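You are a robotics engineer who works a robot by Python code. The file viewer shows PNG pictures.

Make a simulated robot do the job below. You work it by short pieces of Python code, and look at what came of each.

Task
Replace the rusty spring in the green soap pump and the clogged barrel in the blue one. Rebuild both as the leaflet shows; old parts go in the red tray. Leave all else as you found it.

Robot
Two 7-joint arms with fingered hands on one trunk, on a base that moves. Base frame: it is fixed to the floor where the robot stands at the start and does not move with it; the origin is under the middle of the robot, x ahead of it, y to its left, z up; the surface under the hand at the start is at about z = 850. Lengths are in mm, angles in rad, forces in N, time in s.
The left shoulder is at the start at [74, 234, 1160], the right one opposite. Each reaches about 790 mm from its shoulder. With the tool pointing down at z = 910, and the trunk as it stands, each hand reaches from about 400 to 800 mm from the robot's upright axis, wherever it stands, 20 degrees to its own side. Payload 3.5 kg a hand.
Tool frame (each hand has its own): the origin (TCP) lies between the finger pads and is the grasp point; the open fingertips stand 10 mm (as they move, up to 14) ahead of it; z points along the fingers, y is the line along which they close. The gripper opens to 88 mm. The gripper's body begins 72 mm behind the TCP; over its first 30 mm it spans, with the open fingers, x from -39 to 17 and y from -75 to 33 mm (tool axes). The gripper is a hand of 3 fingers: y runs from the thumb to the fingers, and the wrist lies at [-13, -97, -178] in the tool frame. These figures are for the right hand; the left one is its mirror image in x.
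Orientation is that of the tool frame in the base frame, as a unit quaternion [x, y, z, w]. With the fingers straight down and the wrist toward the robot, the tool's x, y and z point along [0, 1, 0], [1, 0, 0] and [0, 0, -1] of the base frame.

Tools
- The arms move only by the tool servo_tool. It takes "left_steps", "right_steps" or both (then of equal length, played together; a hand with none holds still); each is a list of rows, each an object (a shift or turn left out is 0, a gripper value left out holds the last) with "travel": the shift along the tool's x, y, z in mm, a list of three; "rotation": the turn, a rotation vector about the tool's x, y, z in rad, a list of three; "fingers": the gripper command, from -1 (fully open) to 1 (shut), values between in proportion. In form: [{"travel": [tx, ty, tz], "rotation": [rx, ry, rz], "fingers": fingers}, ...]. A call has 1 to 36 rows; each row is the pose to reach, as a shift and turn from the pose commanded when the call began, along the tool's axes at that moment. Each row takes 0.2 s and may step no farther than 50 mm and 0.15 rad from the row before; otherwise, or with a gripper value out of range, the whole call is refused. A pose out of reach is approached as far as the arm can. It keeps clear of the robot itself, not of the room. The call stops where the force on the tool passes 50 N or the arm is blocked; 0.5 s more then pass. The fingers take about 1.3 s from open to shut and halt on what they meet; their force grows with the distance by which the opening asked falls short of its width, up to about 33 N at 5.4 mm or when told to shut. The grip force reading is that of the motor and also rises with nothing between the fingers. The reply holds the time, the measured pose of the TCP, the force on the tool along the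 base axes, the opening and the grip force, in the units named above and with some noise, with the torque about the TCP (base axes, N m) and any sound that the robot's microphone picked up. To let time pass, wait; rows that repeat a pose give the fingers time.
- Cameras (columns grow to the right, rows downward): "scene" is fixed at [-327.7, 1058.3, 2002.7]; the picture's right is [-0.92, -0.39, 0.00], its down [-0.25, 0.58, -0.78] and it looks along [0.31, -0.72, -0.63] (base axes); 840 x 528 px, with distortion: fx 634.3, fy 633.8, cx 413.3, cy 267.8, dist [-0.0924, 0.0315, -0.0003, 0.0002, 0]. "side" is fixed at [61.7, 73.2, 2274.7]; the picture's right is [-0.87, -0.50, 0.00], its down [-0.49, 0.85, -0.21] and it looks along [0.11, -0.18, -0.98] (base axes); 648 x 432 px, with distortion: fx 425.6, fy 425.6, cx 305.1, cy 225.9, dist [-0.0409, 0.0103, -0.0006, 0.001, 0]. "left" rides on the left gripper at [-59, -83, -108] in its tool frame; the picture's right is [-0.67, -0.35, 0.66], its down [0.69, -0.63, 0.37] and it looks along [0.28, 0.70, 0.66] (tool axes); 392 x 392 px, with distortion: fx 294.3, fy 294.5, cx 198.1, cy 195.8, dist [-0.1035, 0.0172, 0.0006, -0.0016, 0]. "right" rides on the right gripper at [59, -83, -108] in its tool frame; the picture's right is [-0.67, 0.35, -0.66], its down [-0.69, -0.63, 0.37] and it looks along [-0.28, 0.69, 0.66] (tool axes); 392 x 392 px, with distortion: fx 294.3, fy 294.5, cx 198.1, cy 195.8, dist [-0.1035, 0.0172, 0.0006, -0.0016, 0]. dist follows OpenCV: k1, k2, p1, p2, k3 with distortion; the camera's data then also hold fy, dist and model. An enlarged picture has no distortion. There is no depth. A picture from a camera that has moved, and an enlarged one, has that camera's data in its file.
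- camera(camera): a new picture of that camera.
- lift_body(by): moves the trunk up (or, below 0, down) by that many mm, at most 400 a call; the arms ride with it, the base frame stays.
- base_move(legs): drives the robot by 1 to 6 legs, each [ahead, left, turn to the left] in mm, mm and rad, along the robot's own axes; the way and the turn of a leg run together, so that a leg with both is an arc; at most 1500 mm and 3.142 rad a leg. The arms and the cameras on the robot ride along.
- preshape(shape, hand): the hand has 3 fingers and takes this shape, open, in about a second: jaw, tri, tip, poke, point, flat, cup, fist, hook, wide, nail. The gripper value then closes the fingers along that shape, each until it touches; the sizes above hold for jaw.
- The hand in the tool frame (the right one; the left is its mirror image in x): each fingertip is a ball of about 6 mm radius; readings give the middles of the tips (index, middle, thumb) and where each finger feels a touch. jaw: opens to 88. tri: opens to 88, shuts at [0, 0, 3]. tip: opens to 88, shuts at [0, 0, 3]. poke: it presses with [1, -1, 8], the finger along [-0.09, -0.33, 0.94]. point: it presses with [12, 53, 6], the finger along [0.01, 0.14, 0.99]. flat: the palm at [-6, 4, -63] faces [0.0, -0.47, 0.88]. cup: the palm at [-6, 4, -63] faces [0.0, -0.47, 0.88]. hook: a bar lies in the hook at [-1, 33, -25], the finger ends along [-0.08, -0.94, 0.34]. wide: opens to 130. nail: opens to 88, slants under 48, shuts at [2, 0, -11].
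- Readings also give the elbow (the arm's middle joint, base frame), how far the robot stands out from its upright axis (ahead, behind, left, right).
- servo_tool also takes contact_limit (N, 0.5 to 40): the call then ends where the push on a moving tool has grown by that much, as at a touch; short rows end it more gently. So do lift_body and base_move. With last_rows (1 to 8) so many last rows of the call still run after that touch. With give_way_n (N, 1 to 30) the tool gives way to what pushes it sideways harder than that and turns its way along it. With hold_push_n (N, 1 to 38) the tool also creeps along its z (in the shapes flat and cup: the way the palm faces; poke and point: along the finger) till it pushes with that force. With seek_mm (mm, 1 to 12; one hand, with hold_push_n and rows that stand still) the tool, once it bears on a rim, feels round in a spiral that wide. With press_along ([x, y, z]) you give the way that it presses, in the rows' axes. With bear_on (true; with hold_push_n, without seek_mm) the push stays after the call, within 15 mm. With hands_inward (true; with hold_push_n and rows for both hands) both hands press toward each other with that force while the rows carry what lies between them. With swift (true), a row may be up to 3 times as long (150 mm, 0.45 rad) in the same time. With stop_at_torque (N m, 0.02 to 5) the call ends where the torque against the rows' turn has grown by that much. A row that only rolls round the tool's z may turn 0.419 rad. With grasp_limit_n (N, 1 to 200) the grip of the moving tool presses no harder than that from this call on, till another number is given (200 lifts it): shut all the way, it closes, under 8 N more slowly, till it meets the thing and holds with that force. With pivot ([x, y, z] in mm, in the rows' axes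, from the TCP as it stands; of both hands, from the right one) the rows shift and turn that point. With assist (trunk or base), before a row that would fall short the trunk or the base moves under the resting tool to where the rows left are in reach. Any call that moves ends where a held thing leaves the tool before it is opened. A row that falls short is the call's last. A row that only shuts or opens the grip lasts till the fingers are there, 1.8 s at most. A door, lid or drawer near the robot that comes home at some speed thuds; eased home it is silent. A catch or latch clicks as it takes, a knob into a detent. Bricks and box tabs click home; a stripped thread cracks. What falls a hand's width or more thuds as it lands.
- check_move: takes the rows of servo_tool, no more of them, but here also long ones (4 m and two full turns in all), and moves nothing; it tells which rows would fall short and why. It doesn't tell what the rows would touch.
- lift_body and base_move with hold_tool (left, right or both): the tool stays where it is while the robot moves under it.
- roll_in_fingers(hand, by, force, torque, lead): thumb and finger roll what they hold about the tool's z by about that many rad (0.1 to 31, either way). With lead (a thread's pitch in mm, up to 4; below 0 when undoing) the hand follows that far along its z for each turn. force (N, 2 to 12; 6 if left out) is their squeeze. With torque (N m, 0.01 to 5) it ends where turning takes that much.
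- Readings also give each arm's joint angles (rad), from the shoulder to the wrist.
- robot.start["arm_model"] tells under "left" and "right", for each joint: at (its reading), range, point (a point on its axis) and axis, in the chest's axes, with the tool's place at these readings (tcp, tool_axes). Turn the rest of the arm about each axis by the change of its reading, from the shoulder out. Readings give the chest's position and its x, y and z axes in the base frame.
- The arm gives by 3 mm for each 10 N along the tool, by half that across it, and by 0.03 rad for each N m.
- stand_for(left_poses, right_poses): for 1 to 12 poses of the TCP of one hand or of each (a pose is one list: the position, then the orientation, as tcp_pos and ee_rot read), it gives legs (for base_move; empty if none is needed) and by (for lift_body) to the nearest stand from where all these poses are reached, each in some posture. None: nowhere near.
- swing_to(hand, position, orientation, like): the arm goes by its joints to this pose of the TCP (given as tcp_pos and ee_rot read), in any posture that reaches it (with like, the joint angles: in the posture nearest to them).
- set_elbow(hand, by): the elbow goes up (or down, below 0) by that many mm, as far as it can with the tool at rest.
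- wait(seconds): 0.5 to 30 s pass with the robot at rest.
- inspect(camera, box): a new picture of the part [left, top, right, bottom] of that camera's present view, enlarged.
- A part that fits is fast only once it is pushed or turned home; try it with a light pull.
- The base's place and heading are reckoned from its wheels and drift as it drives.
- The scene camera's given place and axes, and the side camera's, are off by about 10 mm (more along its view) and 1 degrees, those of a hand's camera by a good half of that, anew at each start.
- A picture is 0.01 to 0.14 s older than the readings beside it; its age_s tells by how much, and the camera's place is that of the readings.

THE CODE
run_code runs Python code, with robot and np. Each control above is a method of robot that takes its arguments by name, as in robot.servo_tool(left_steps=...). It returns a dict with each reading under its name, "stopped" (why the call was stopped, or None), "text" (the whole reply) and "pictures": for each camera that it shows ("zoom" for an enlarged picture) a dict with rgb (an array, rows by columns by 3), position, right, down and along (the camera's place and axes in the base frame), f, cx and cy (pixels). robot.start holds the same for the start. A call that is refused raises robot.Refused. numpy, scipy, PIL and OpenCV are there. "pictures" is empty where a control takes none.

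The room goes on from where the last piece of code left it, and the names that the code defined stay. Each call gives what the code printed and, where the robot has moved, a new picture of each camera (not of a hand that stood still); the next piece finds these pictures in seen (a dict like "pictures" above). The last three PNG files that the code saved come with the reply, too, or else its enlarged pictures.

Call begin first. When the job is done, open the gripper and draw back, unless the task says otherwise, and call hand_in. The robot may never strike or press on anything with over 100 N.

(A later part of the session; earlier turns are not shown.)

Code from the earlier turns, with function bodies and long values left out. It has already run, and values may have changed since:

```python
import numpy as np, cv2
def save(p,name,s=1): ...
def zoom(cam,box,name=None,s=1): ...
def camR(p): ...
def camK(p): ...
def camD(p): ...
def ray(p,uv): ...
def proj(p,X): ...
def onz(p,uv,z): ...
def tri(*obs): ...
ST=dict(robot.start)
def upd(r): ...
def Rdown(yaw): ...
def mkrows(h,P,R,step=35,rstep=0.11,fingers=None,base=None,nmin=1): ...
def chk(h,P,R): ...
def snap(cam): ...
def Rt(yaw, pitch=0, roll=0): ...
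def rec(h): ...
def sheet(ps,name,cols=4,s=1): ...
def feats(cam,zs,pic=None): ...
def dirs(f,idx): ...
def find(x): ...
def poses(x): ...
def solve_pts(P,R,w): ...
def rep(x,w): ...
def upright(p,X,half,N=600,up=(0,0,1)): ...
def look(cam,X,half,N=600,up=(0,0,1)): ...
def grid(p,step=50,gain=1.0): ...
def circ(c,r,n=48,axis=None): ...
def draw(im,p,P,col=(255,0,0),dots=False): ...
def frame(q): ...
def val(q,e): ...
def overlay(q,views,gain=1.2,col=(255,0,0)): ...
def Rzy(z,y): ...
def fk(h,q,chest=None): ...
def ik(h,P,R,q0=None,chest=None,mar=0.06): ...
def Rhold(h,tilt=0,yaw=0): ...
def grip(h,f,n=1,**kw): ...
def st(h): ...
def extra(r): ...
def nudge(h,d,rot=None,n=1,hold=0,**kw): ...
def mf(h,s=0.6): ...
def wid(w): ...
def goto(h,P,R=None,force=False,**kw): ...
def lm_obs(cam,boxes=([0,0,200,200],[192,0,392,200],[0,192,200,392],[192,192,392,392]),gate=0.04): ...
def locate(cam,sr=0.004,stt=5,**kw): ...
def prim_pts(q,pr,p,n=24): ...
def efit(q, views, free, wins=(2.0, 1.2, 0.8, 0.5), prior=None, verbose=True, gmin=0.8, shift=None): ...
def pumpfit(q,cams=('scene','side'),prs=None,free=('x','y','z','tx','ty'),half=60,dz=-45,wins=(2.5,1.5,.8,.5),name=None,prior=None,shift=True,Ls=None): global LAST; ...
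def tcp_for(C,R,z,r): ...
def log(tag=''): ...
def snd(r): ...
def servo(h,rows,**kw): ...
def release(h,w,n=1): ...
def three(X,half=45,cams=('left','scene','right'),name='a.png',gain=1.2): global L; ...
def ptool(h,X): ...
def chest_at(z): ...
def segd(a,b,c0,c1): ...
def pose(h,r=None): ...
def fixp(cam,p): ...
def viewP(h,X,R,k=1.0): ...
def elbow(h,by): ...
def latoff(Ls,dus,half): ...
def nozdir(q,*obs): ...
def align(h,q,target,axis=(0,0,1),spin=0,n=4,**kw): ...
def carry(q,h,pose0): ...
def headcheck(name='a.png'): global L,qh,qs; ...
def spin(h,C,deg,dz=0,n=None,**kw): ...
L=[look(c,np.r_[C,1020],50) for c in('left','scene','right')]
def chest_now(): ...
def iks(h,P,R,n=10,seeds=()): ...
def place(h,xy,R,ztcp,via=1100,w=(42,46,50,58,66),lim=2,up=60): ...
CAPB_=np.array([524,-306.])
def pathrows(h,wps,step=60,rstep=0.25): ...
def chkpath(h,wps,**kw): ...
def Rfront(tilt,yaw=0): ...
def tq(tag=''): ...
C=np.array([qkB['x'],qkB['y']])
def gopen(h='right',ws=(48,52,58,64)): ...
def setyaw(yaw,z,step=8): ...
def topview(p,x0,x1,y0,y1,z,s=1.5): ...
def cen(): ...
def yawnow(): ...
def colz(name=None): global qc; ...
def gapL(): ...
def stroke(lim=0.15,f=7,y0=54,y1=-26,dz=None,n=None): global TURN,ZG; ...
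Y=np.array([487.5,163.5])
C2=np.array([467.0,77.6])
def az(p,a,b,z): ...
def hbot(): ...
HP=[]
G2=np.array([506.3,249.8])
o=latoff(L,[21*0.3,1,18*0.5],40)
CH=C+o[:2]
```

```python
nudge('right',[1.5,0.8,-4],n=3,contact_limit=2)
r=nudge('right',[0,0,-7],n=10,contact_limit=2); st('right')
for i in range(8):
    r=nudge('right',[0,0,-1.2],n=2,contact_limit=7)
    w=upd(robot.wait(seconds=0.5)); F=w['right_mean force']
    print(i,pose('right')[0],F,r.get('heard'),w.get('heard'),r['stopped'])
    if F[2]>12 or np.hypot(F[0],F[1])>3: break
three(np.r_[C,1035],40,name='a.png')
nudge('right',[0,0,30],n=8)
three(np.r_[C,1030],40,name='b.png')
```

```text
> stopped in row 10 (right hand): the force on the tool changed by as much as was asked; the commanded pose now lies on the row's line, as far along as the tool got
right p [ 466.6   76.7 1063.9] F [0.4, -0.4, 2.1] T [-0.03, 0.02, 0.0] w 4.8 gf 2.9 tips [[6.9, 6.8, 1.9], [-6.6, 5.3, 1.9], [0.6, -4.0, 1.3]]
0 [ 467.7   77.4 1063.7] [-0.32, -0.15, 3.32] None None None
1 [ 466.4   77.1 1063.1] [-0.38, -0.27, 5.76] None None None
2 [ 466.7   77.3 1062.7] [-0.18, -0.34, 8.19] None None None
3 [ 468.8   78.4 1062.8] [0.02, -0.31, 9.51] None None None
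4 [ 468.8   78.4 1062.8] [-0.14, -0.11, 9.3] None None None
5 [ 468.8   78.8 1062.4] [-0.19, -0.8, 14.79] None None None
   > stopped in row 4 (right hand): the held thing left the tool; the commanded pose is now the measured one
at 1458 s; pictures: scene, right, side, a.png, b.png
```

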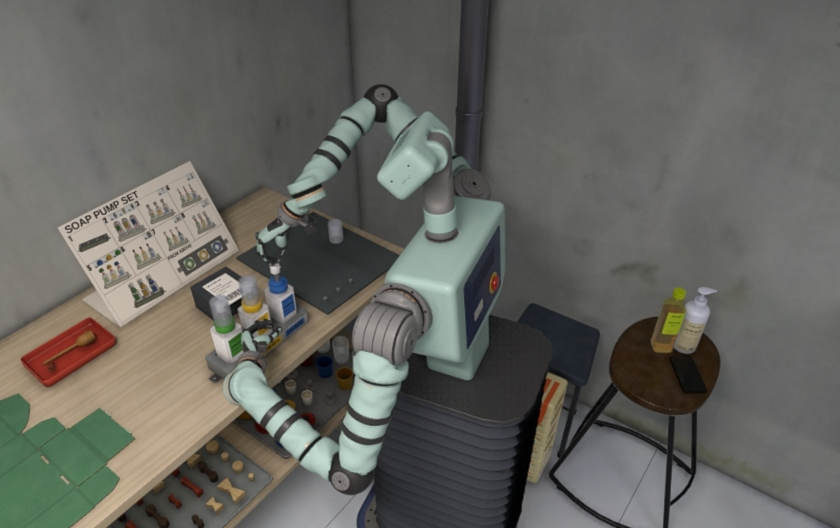

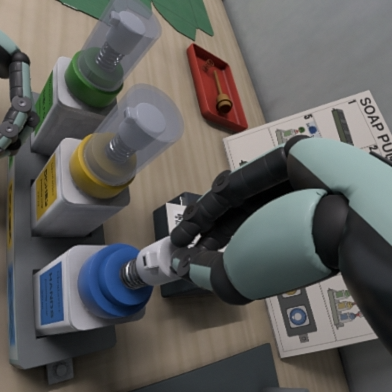

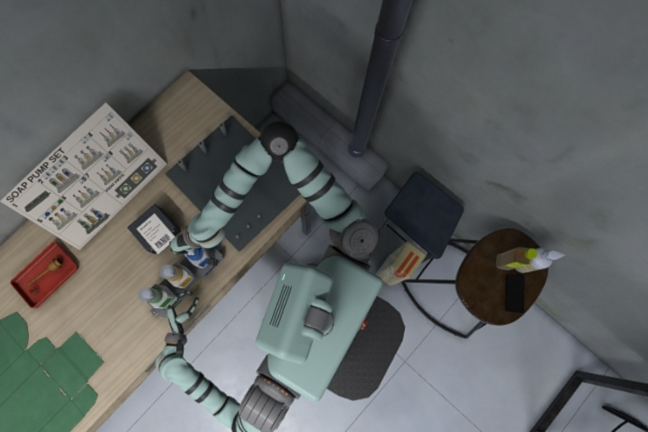

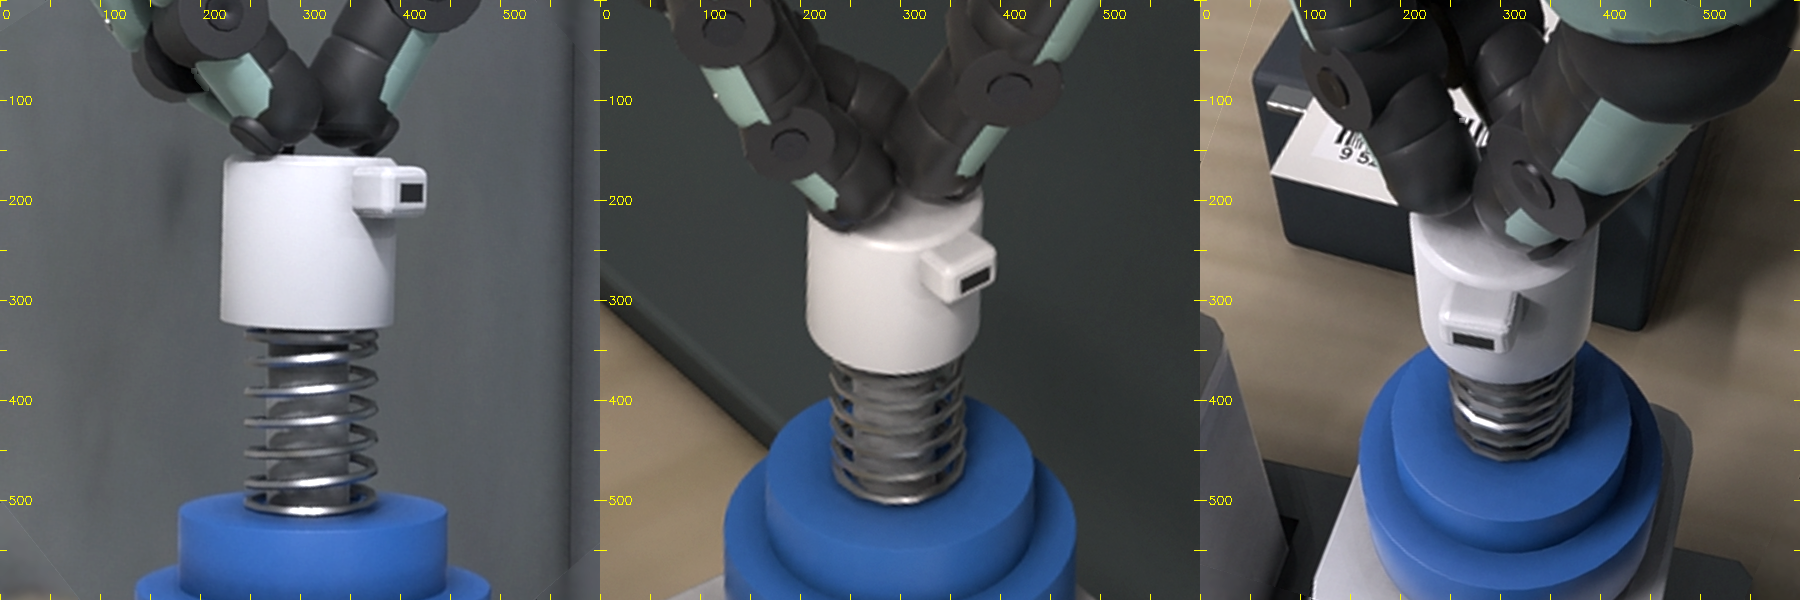

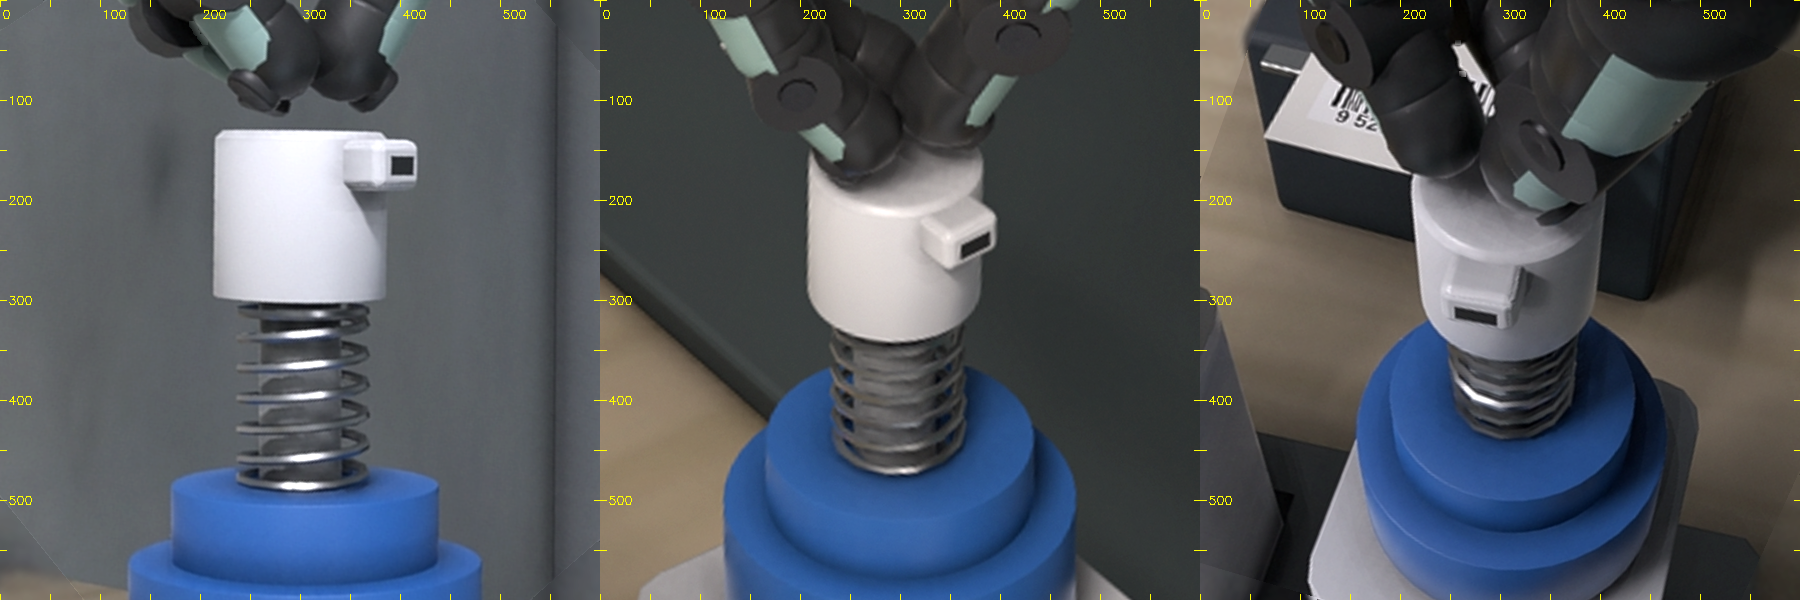

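```python
nudge('right',[0,0,40],n=4)
print(CAPB_)
grip('right',wid(62),grasp_limit_n=5)
goto('right',[520,-260,1080],Rt(10))
goto('right',[524,-306,960],Rt(5))
goto('right',[524,-306,942],Rt(5),fix=1); st('right')
three([524,-306,900],50,cams=('left','scene','right'),name='b.png')
```

```text
[ 524. -306.]
right p [ 523.7 -307.8  942.1] F [1.2, 0.3, 0.0] T [0.01, -0.02, -0.01] w 60.5 gf 0.1 tips [[6.8, 36.3, 3.4], [-7.5, 36.4, 4.1], [-0.5, -38.1, 1.3]]
at 1466 s; pictures: scene, right, side, b.png
```

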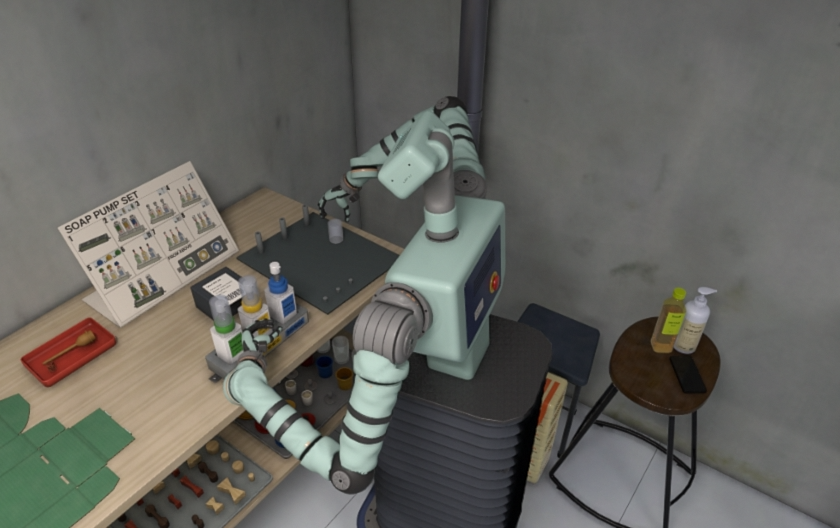

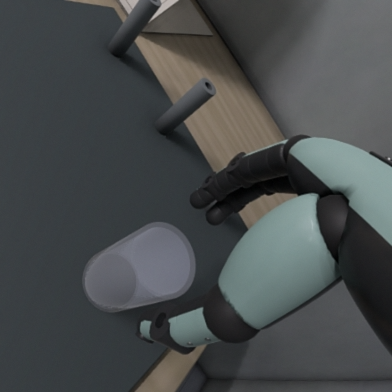

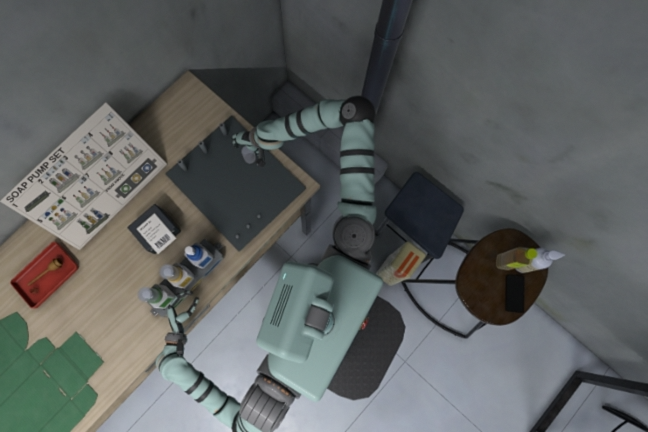

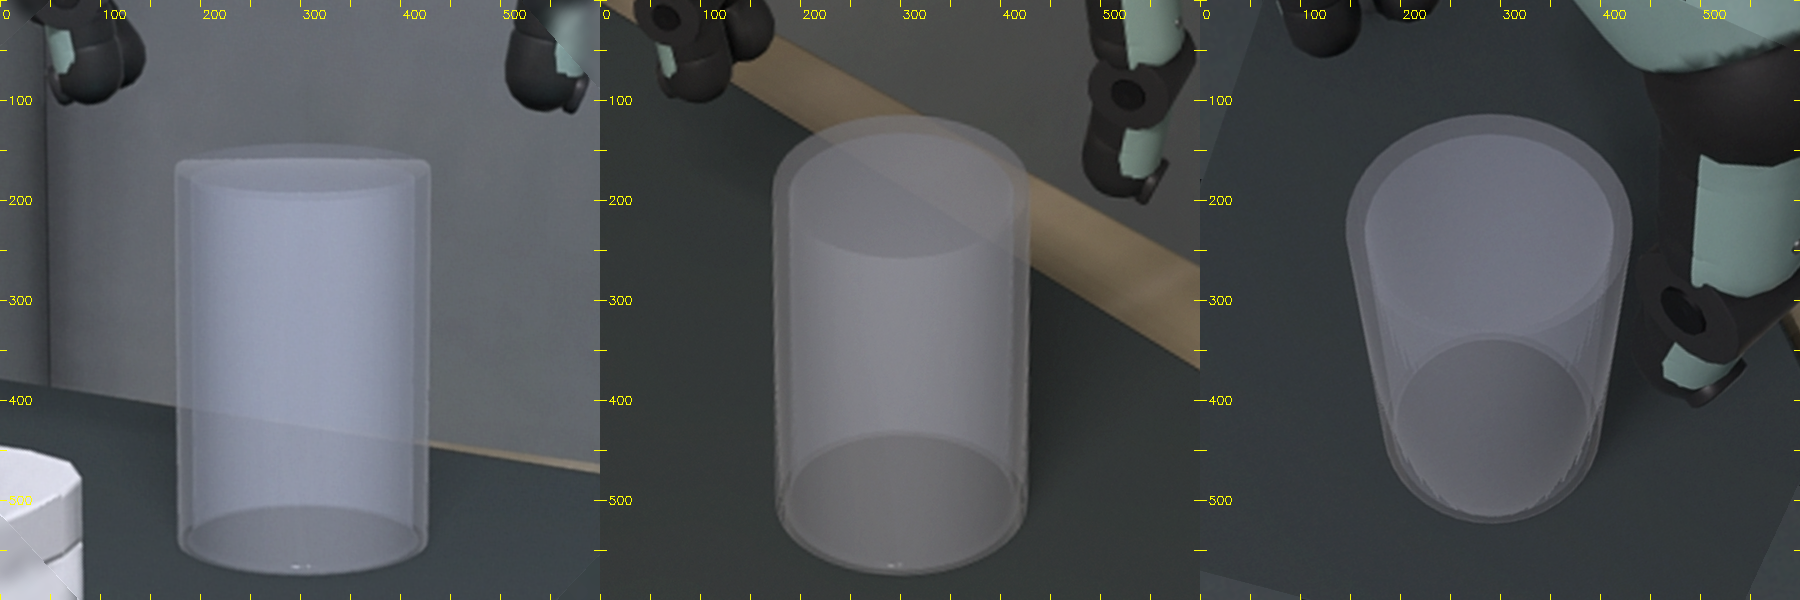

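```python
o=latoff(L,[3,1,-10],50); CP=np.array([524,-306.])+o[:2]
goto('right',np.r_[CP,918]-Rt(5).apply([0,0.5,0]),Rt(5),fix=1,contact_limit=2,step=8)
goto('right',np.r_[CP,904]-Rt(5).apply([0,0.5,0]),Rt(5),fix=1,contact_limit=2,step=5)
servo('right',[{'fingers':wid(x)} for x in (55,50)]); st('right')
three([524,-306,900],50,cams=('left','scene','right'),name='b.png')
```

```text
offset [-1.5   2.65] res [ 0.2  -0.3   0.12]
right p [ 521.2 -302.8  903.4] F [-1.0, 0.1, 0.0] T [0.0, 0.0, 0.01] w 49.9 gf 0.0 tips [[7.1, 30.9, 4.0], [-7.4, 30.2, 2.2], [-0.1, -30.2, 3.2]]
at 1471 s; pictures: scene, right, side, b.png
```

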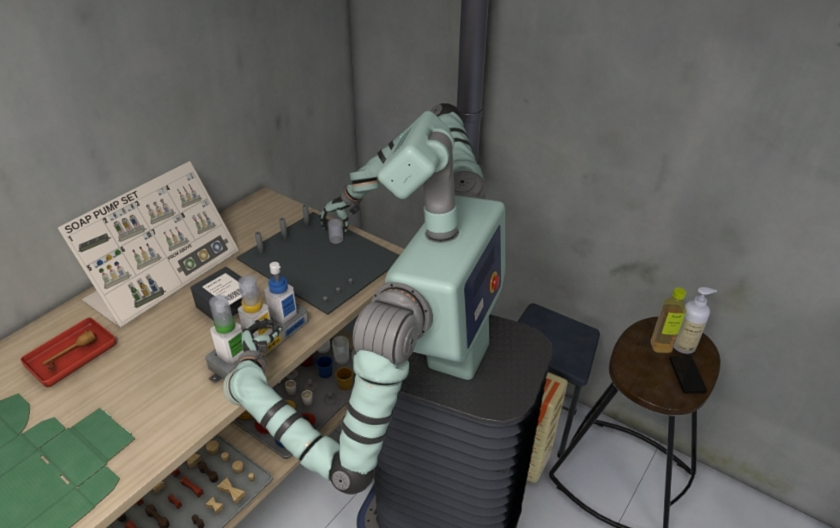

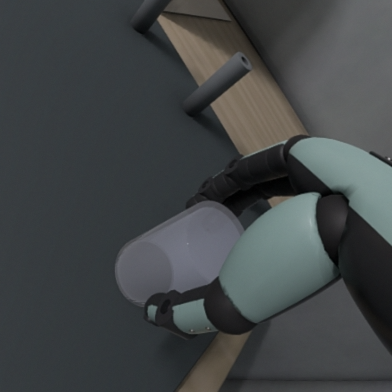

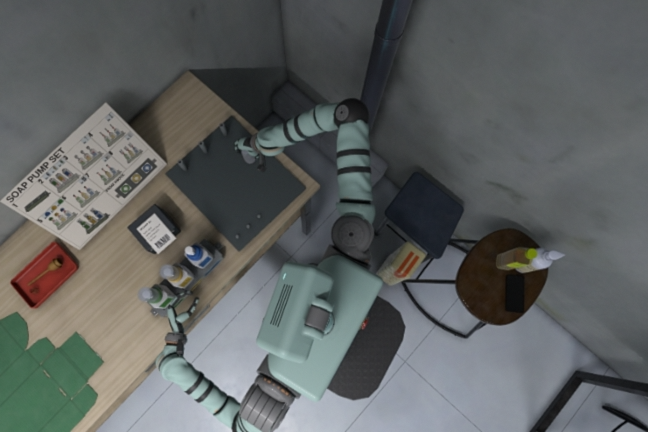

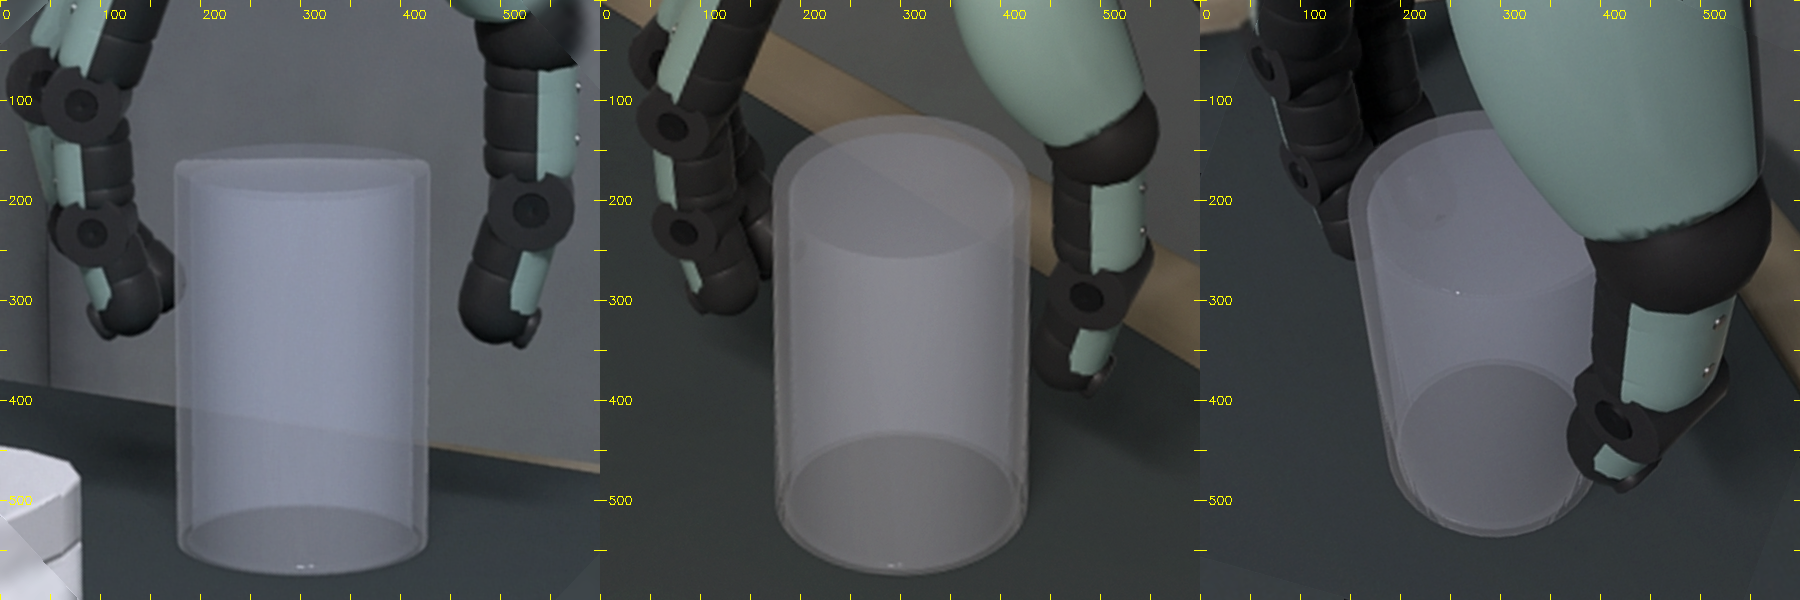

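```python
nudge('right',[1.6,0.2,0],n=1)
servo('right',[{'fingers':wid(x)} for x in (46,43,40,37)]+[{'fingers':1.0}],grasp_limit_n=5); st('right'); print(ST['right_touch'])
r=nudge('right',[0,0,30],n=6,contact_limit=2); st('right'); print(ST['right_touch'])
goto('right',[520,-270,1130],Rt(8))
goto('right',np.r_[C2,1130],Rt(25))
goto('right',np.r_[C2,1110],Rt(25),fix=1,contact_limit=2); st('right'); print(ST['right_touch'])
three(np.r_[C,1075],55,name='b.png')
```

```text
right p [ 523.9 -302.9  903.9] F [0.1, 0.5, 0.3] T [0.0, -0.03, 0.0] w 36.5 gf 5.6 tips [[6.8, 23.6, 3.4], [-6.7, 25.1, 2.9], [-0.2, -23.9, 2.3]]
[[5.1, 20.0, 2.7], [-6.9, 20.7, 2.9], [0.2, -18.8, 2.0]]
right p [ 523.1 -302.7  934.6] F [-0.1, 1.0, 0.1] T [0.05, 0.01, -0.01] w 36.5 gf 5.2 tips [[6.8, 23.6, 3.4], [-6.7, 25.1, 2.9], [0.3, -22.7, 2.1]]
[[5.3, 20.4, 3.0], [-6.8, 21.0, 3.2], [0.1, -18.9, 2.7]]
goto err right [ 3.   0.  -1.8] [-0.35  0.09 -0.09]
right p [ 466.1   77.9 1110. ] F [0.5, 0.3, 0.5] T [-0.03, 0.02, -0.01] w 36.1 gf 4.5 tips [[6.8, 23.6, 3.4], [-6.7, 25.1, 2.9], [0.3, -22.7, 2.1]]
[[5.2, 20.1, 2.8], [-7.0, 21.2, 3.3], [0.1, -19.2, 2.2]]
at 1482 s; pictures: scene, right, side, b.png
```

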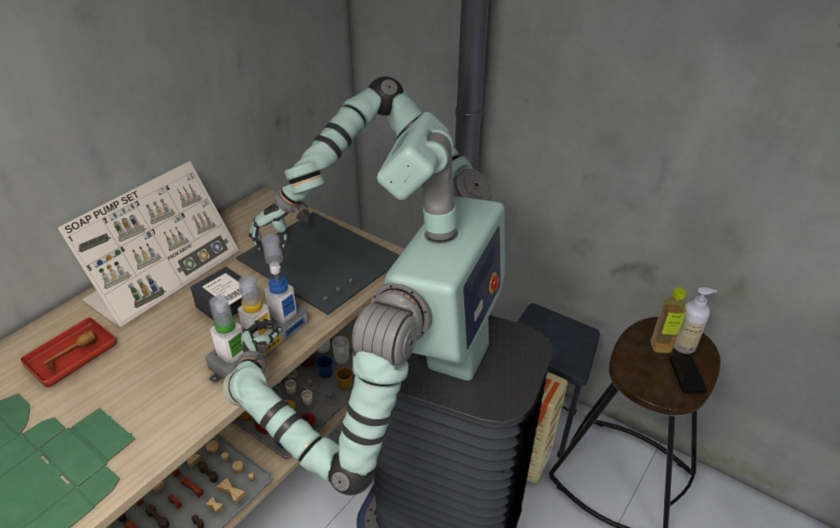

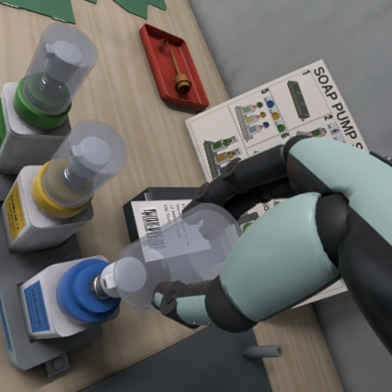

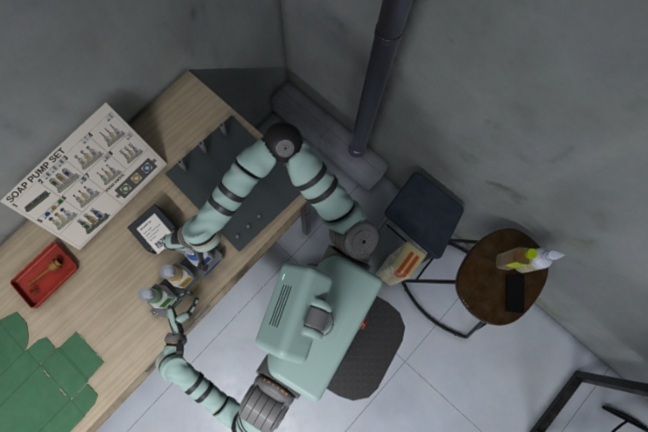

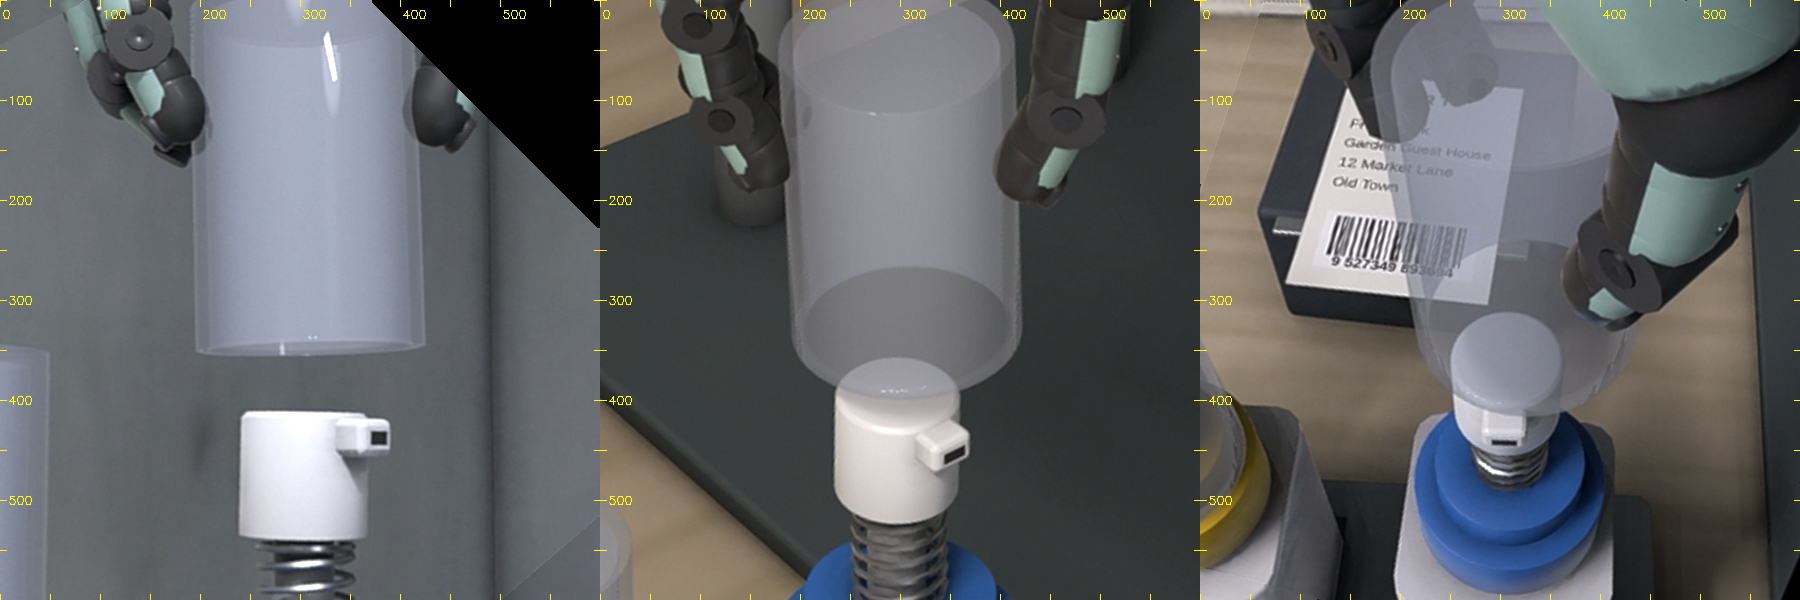

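```python
t=latoff(L,[-6.5,-10,-14],55); 
cb=np.r_[C,0]+latoff(L,[11,7,26],55); hc=np.r_[C,0]+latoff(L,[4,-3,6],55)
qcap=dict(x=cb[0],y=cb[1],z=1065,tx=t[0]/64*1e3,ty=t[1]/64*1e3)
tgt=hc+2.3*np.array([-0.97,0.24,0])+[0,0,1058]
qcap=align('right',qcap,tgt,n=5,contact_limit=2); st('right')
three(np.r_[C,1065],50,name='b.png')
```

```text
offset [0.09 2.62] res [-0.1   0.12 -0.03]
offset [ 1.06 -4.79] res [-0.75  0.9  -0.23]
offset [ 0.45 -0.98] res [-0.68  0.82 -0.21]
right p [ 463.7   78.5 1104.2] F [-0.8, 0.1, 0.5] T [-0.01, 0.0, -0.02] w 36.3 gf 5.3 tips [[6.8, 23.6, 3.4], [-6.7, 25.1, 2.9], [0.3, -22.7, 2.1]]
at 1483 s; pictures: scene, right, side, b.png
```

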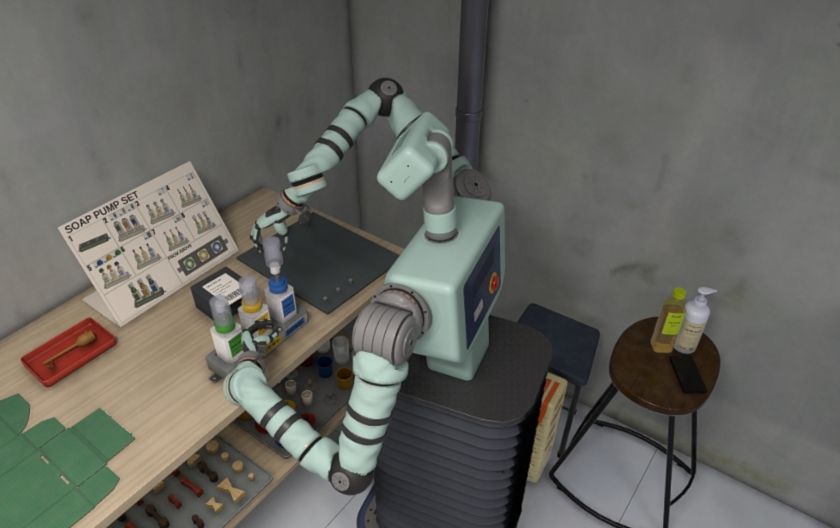

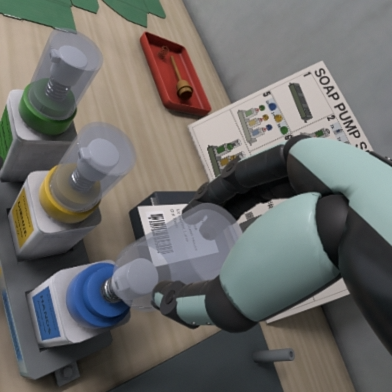

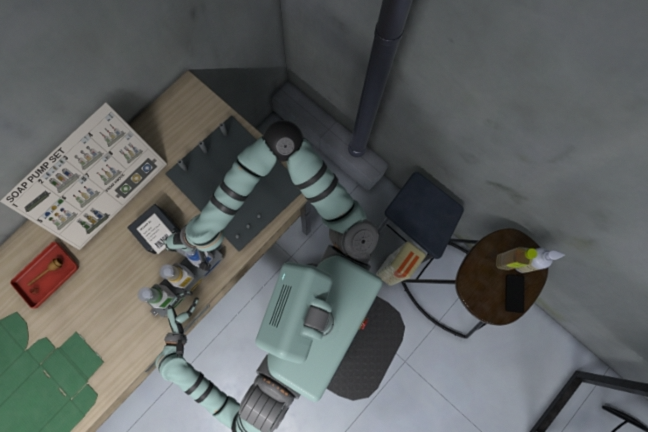

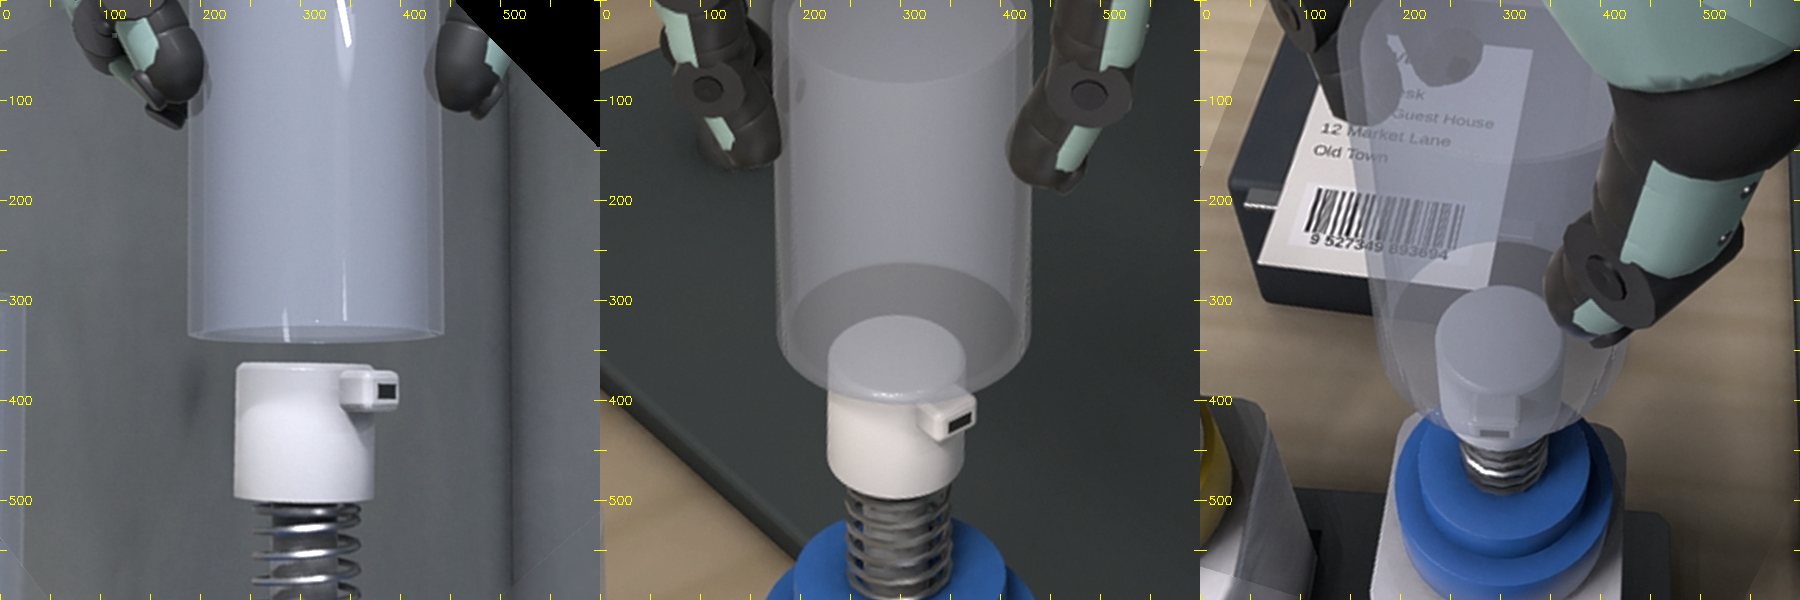

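```python
r=nudge('right',[0,0,-18],n=14,contact_limit=1.5); log()
assert not r['stopped']
r=nudge('right',[1.0,-0.3,-29],n=18,contact_limit=1.5); log(); st('right')
three(np.r_[C,1015],40,name='b.png')
```

```text
R [ 464.1   79.9 1086. ] [ 0.19 -0.37 -0.02] 36.3 | L [405.8 193.8 968.2] [ 0.26  0.19 -0.43] 13.3
 R [ 463.9   79.2 1057.2] [ 0.38 -0.08  0.09] 36.3 | L [405.8 193.8 968.2] [ 0.07 -0.27  0.36] 13.3
right p [ 463.9   79.2 1057.2] F [-0.4, -0.1, -0.6] T [0.01, -0.02, 0.03] w 36.3 gf 5.0 tips [[6.8, 23.6, 3.4], [-6.7, 25.1, 2.9], [0.3, -22.7, 2.1]]
at 1491 s; pictures: scene, right, side, b.png
```

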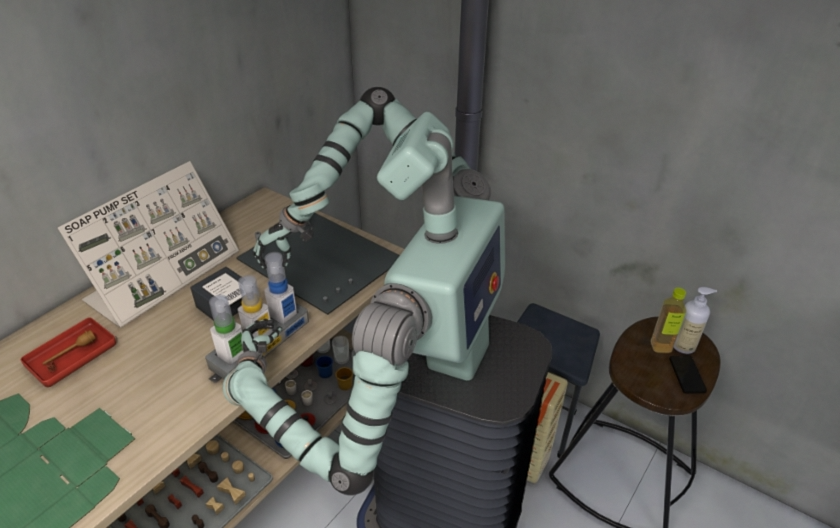

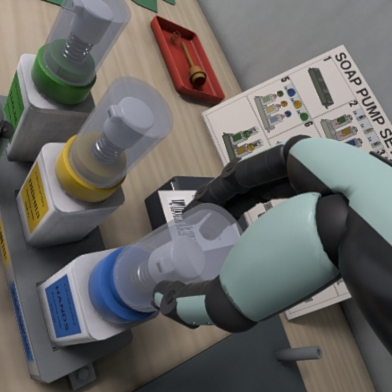

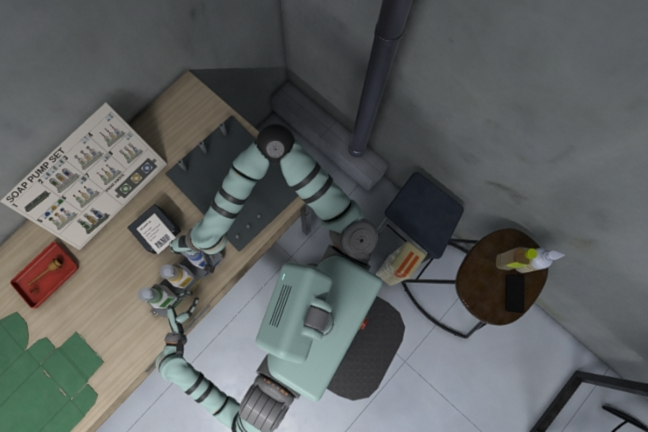

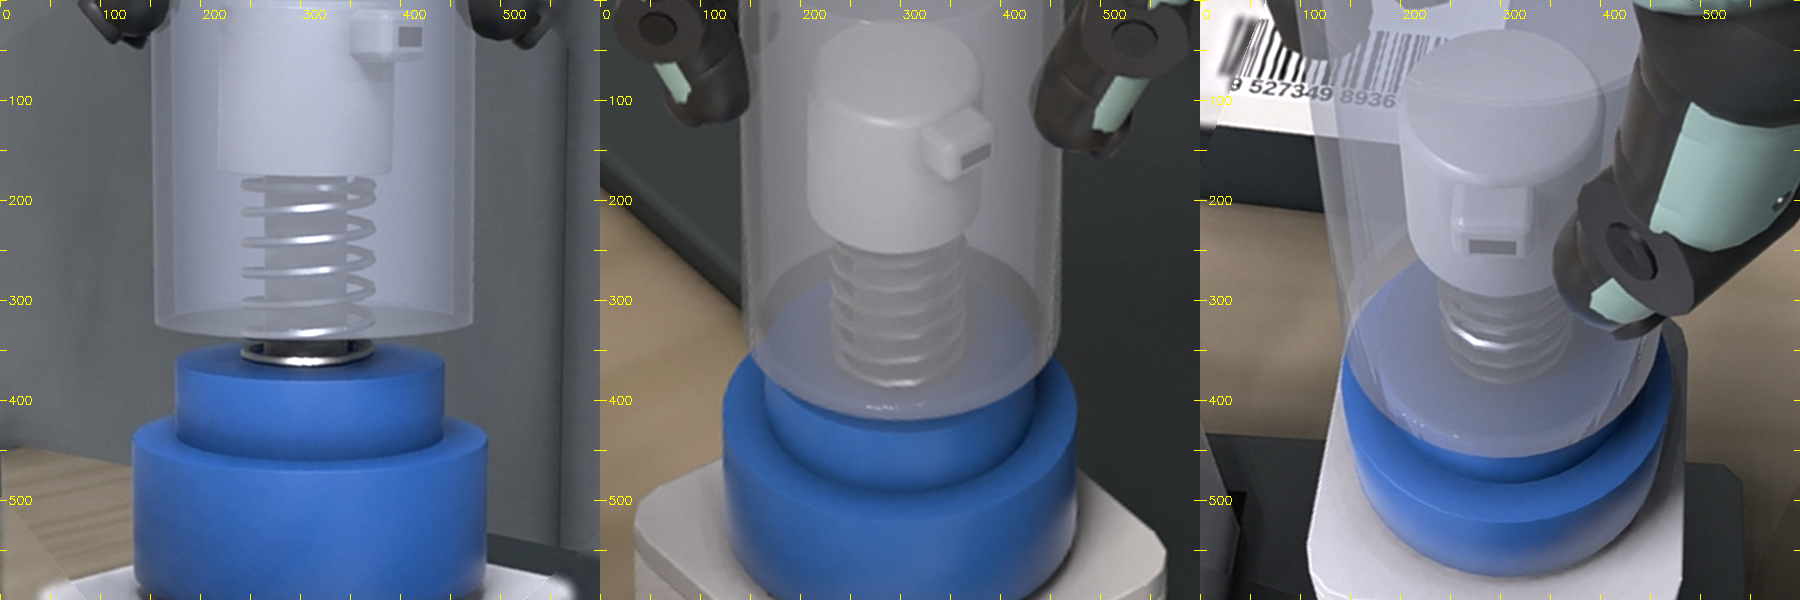

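```python
o=latoff(L,[-4,-3,4],40)
nudge('right',o+[0,0,-2],n=2,contact_limit=1.5)
r=nudge('right',[0,0,-17],n=20,contact_limit=2.5); log(); st('right'); print(r.get('heard'))
three(np.r_[C,1015],45,name='b.png')
```

```text
offset [ 1.01 -0.68] res [-0.04  0.05 -0.01]
   > stopped in row 20 (right hand): the force on the tool changed by as much as was asked; the commanded pose now lies on the row's line, as far along as the tool got
 R [ 466.2   78.3 1041.2] [0.06 0.32 1.57] 36.0 | L [405.8 193.9 968.1] [-0.2   0.14 -0.02] 13.3
right p [ 466.2   78.3 1041.2] F [-0.2, 1.8, 1.5] T [-0.01, -0.04, -0.01] w 36.0 gf 4.6 tips [[6.8, 23.6, 3.4], [-6.7, 25.1, 2.9], [0.3, -22.7, 2.1]]
None
at 1497 s; pictures: scene, right, side, b.png
```

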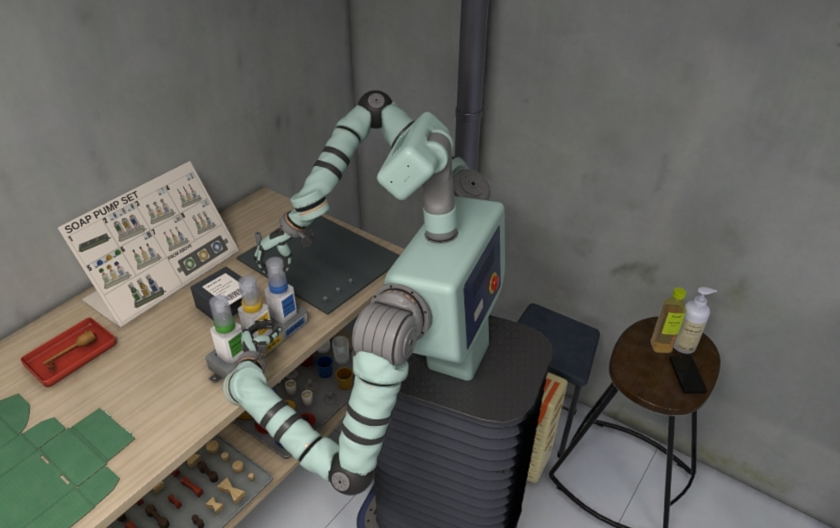

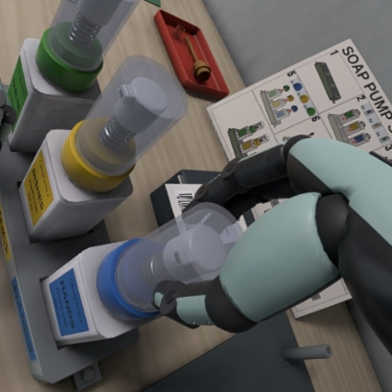

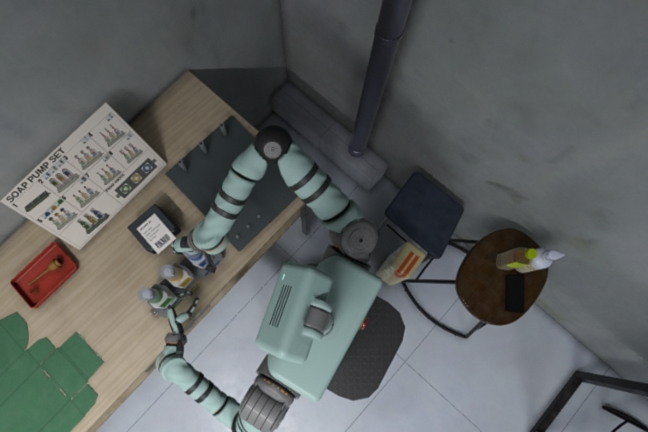

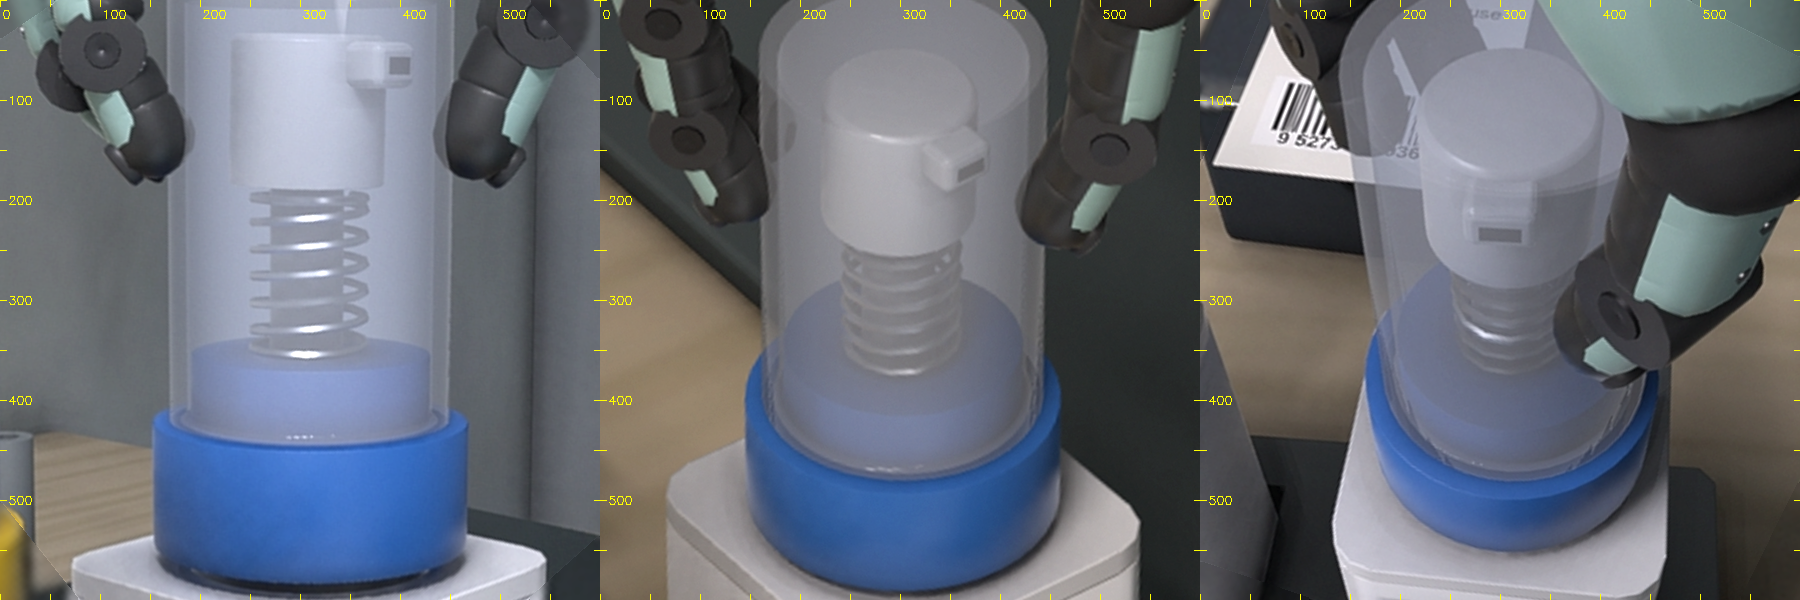

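```python
servo('right',[{'fingers':wid(x)} for x in (39,43,48,54,60)]); st('right')
nudge('right',[0,0,70],n=8,contact_limit=2)
goto('right',[430,-20,1170],Rt(20))
sheet([grid(look(c,np.r_[X,1018],55)) for c in ('scene','left') for X in (G2,Y,C)],'a.png',3)
sheet([grid(look('right',np.r_[X,1000],70)) for X in (G2,Y,C)],'b.png',3)
```

```text
right p [ 466.3   78.1 1040.8] F [0.2, 0.1, -0.1] T [-0.01, -0.01, 0.0] w 59.3 gf 0.0 tips [[6.9, 35.7, 3.0], [-7.4, 35.8, 3.3], [-0.4, -35.9, 1.5]]
at 1504 s; pictures: scene, right, side, a.png, b.png
```

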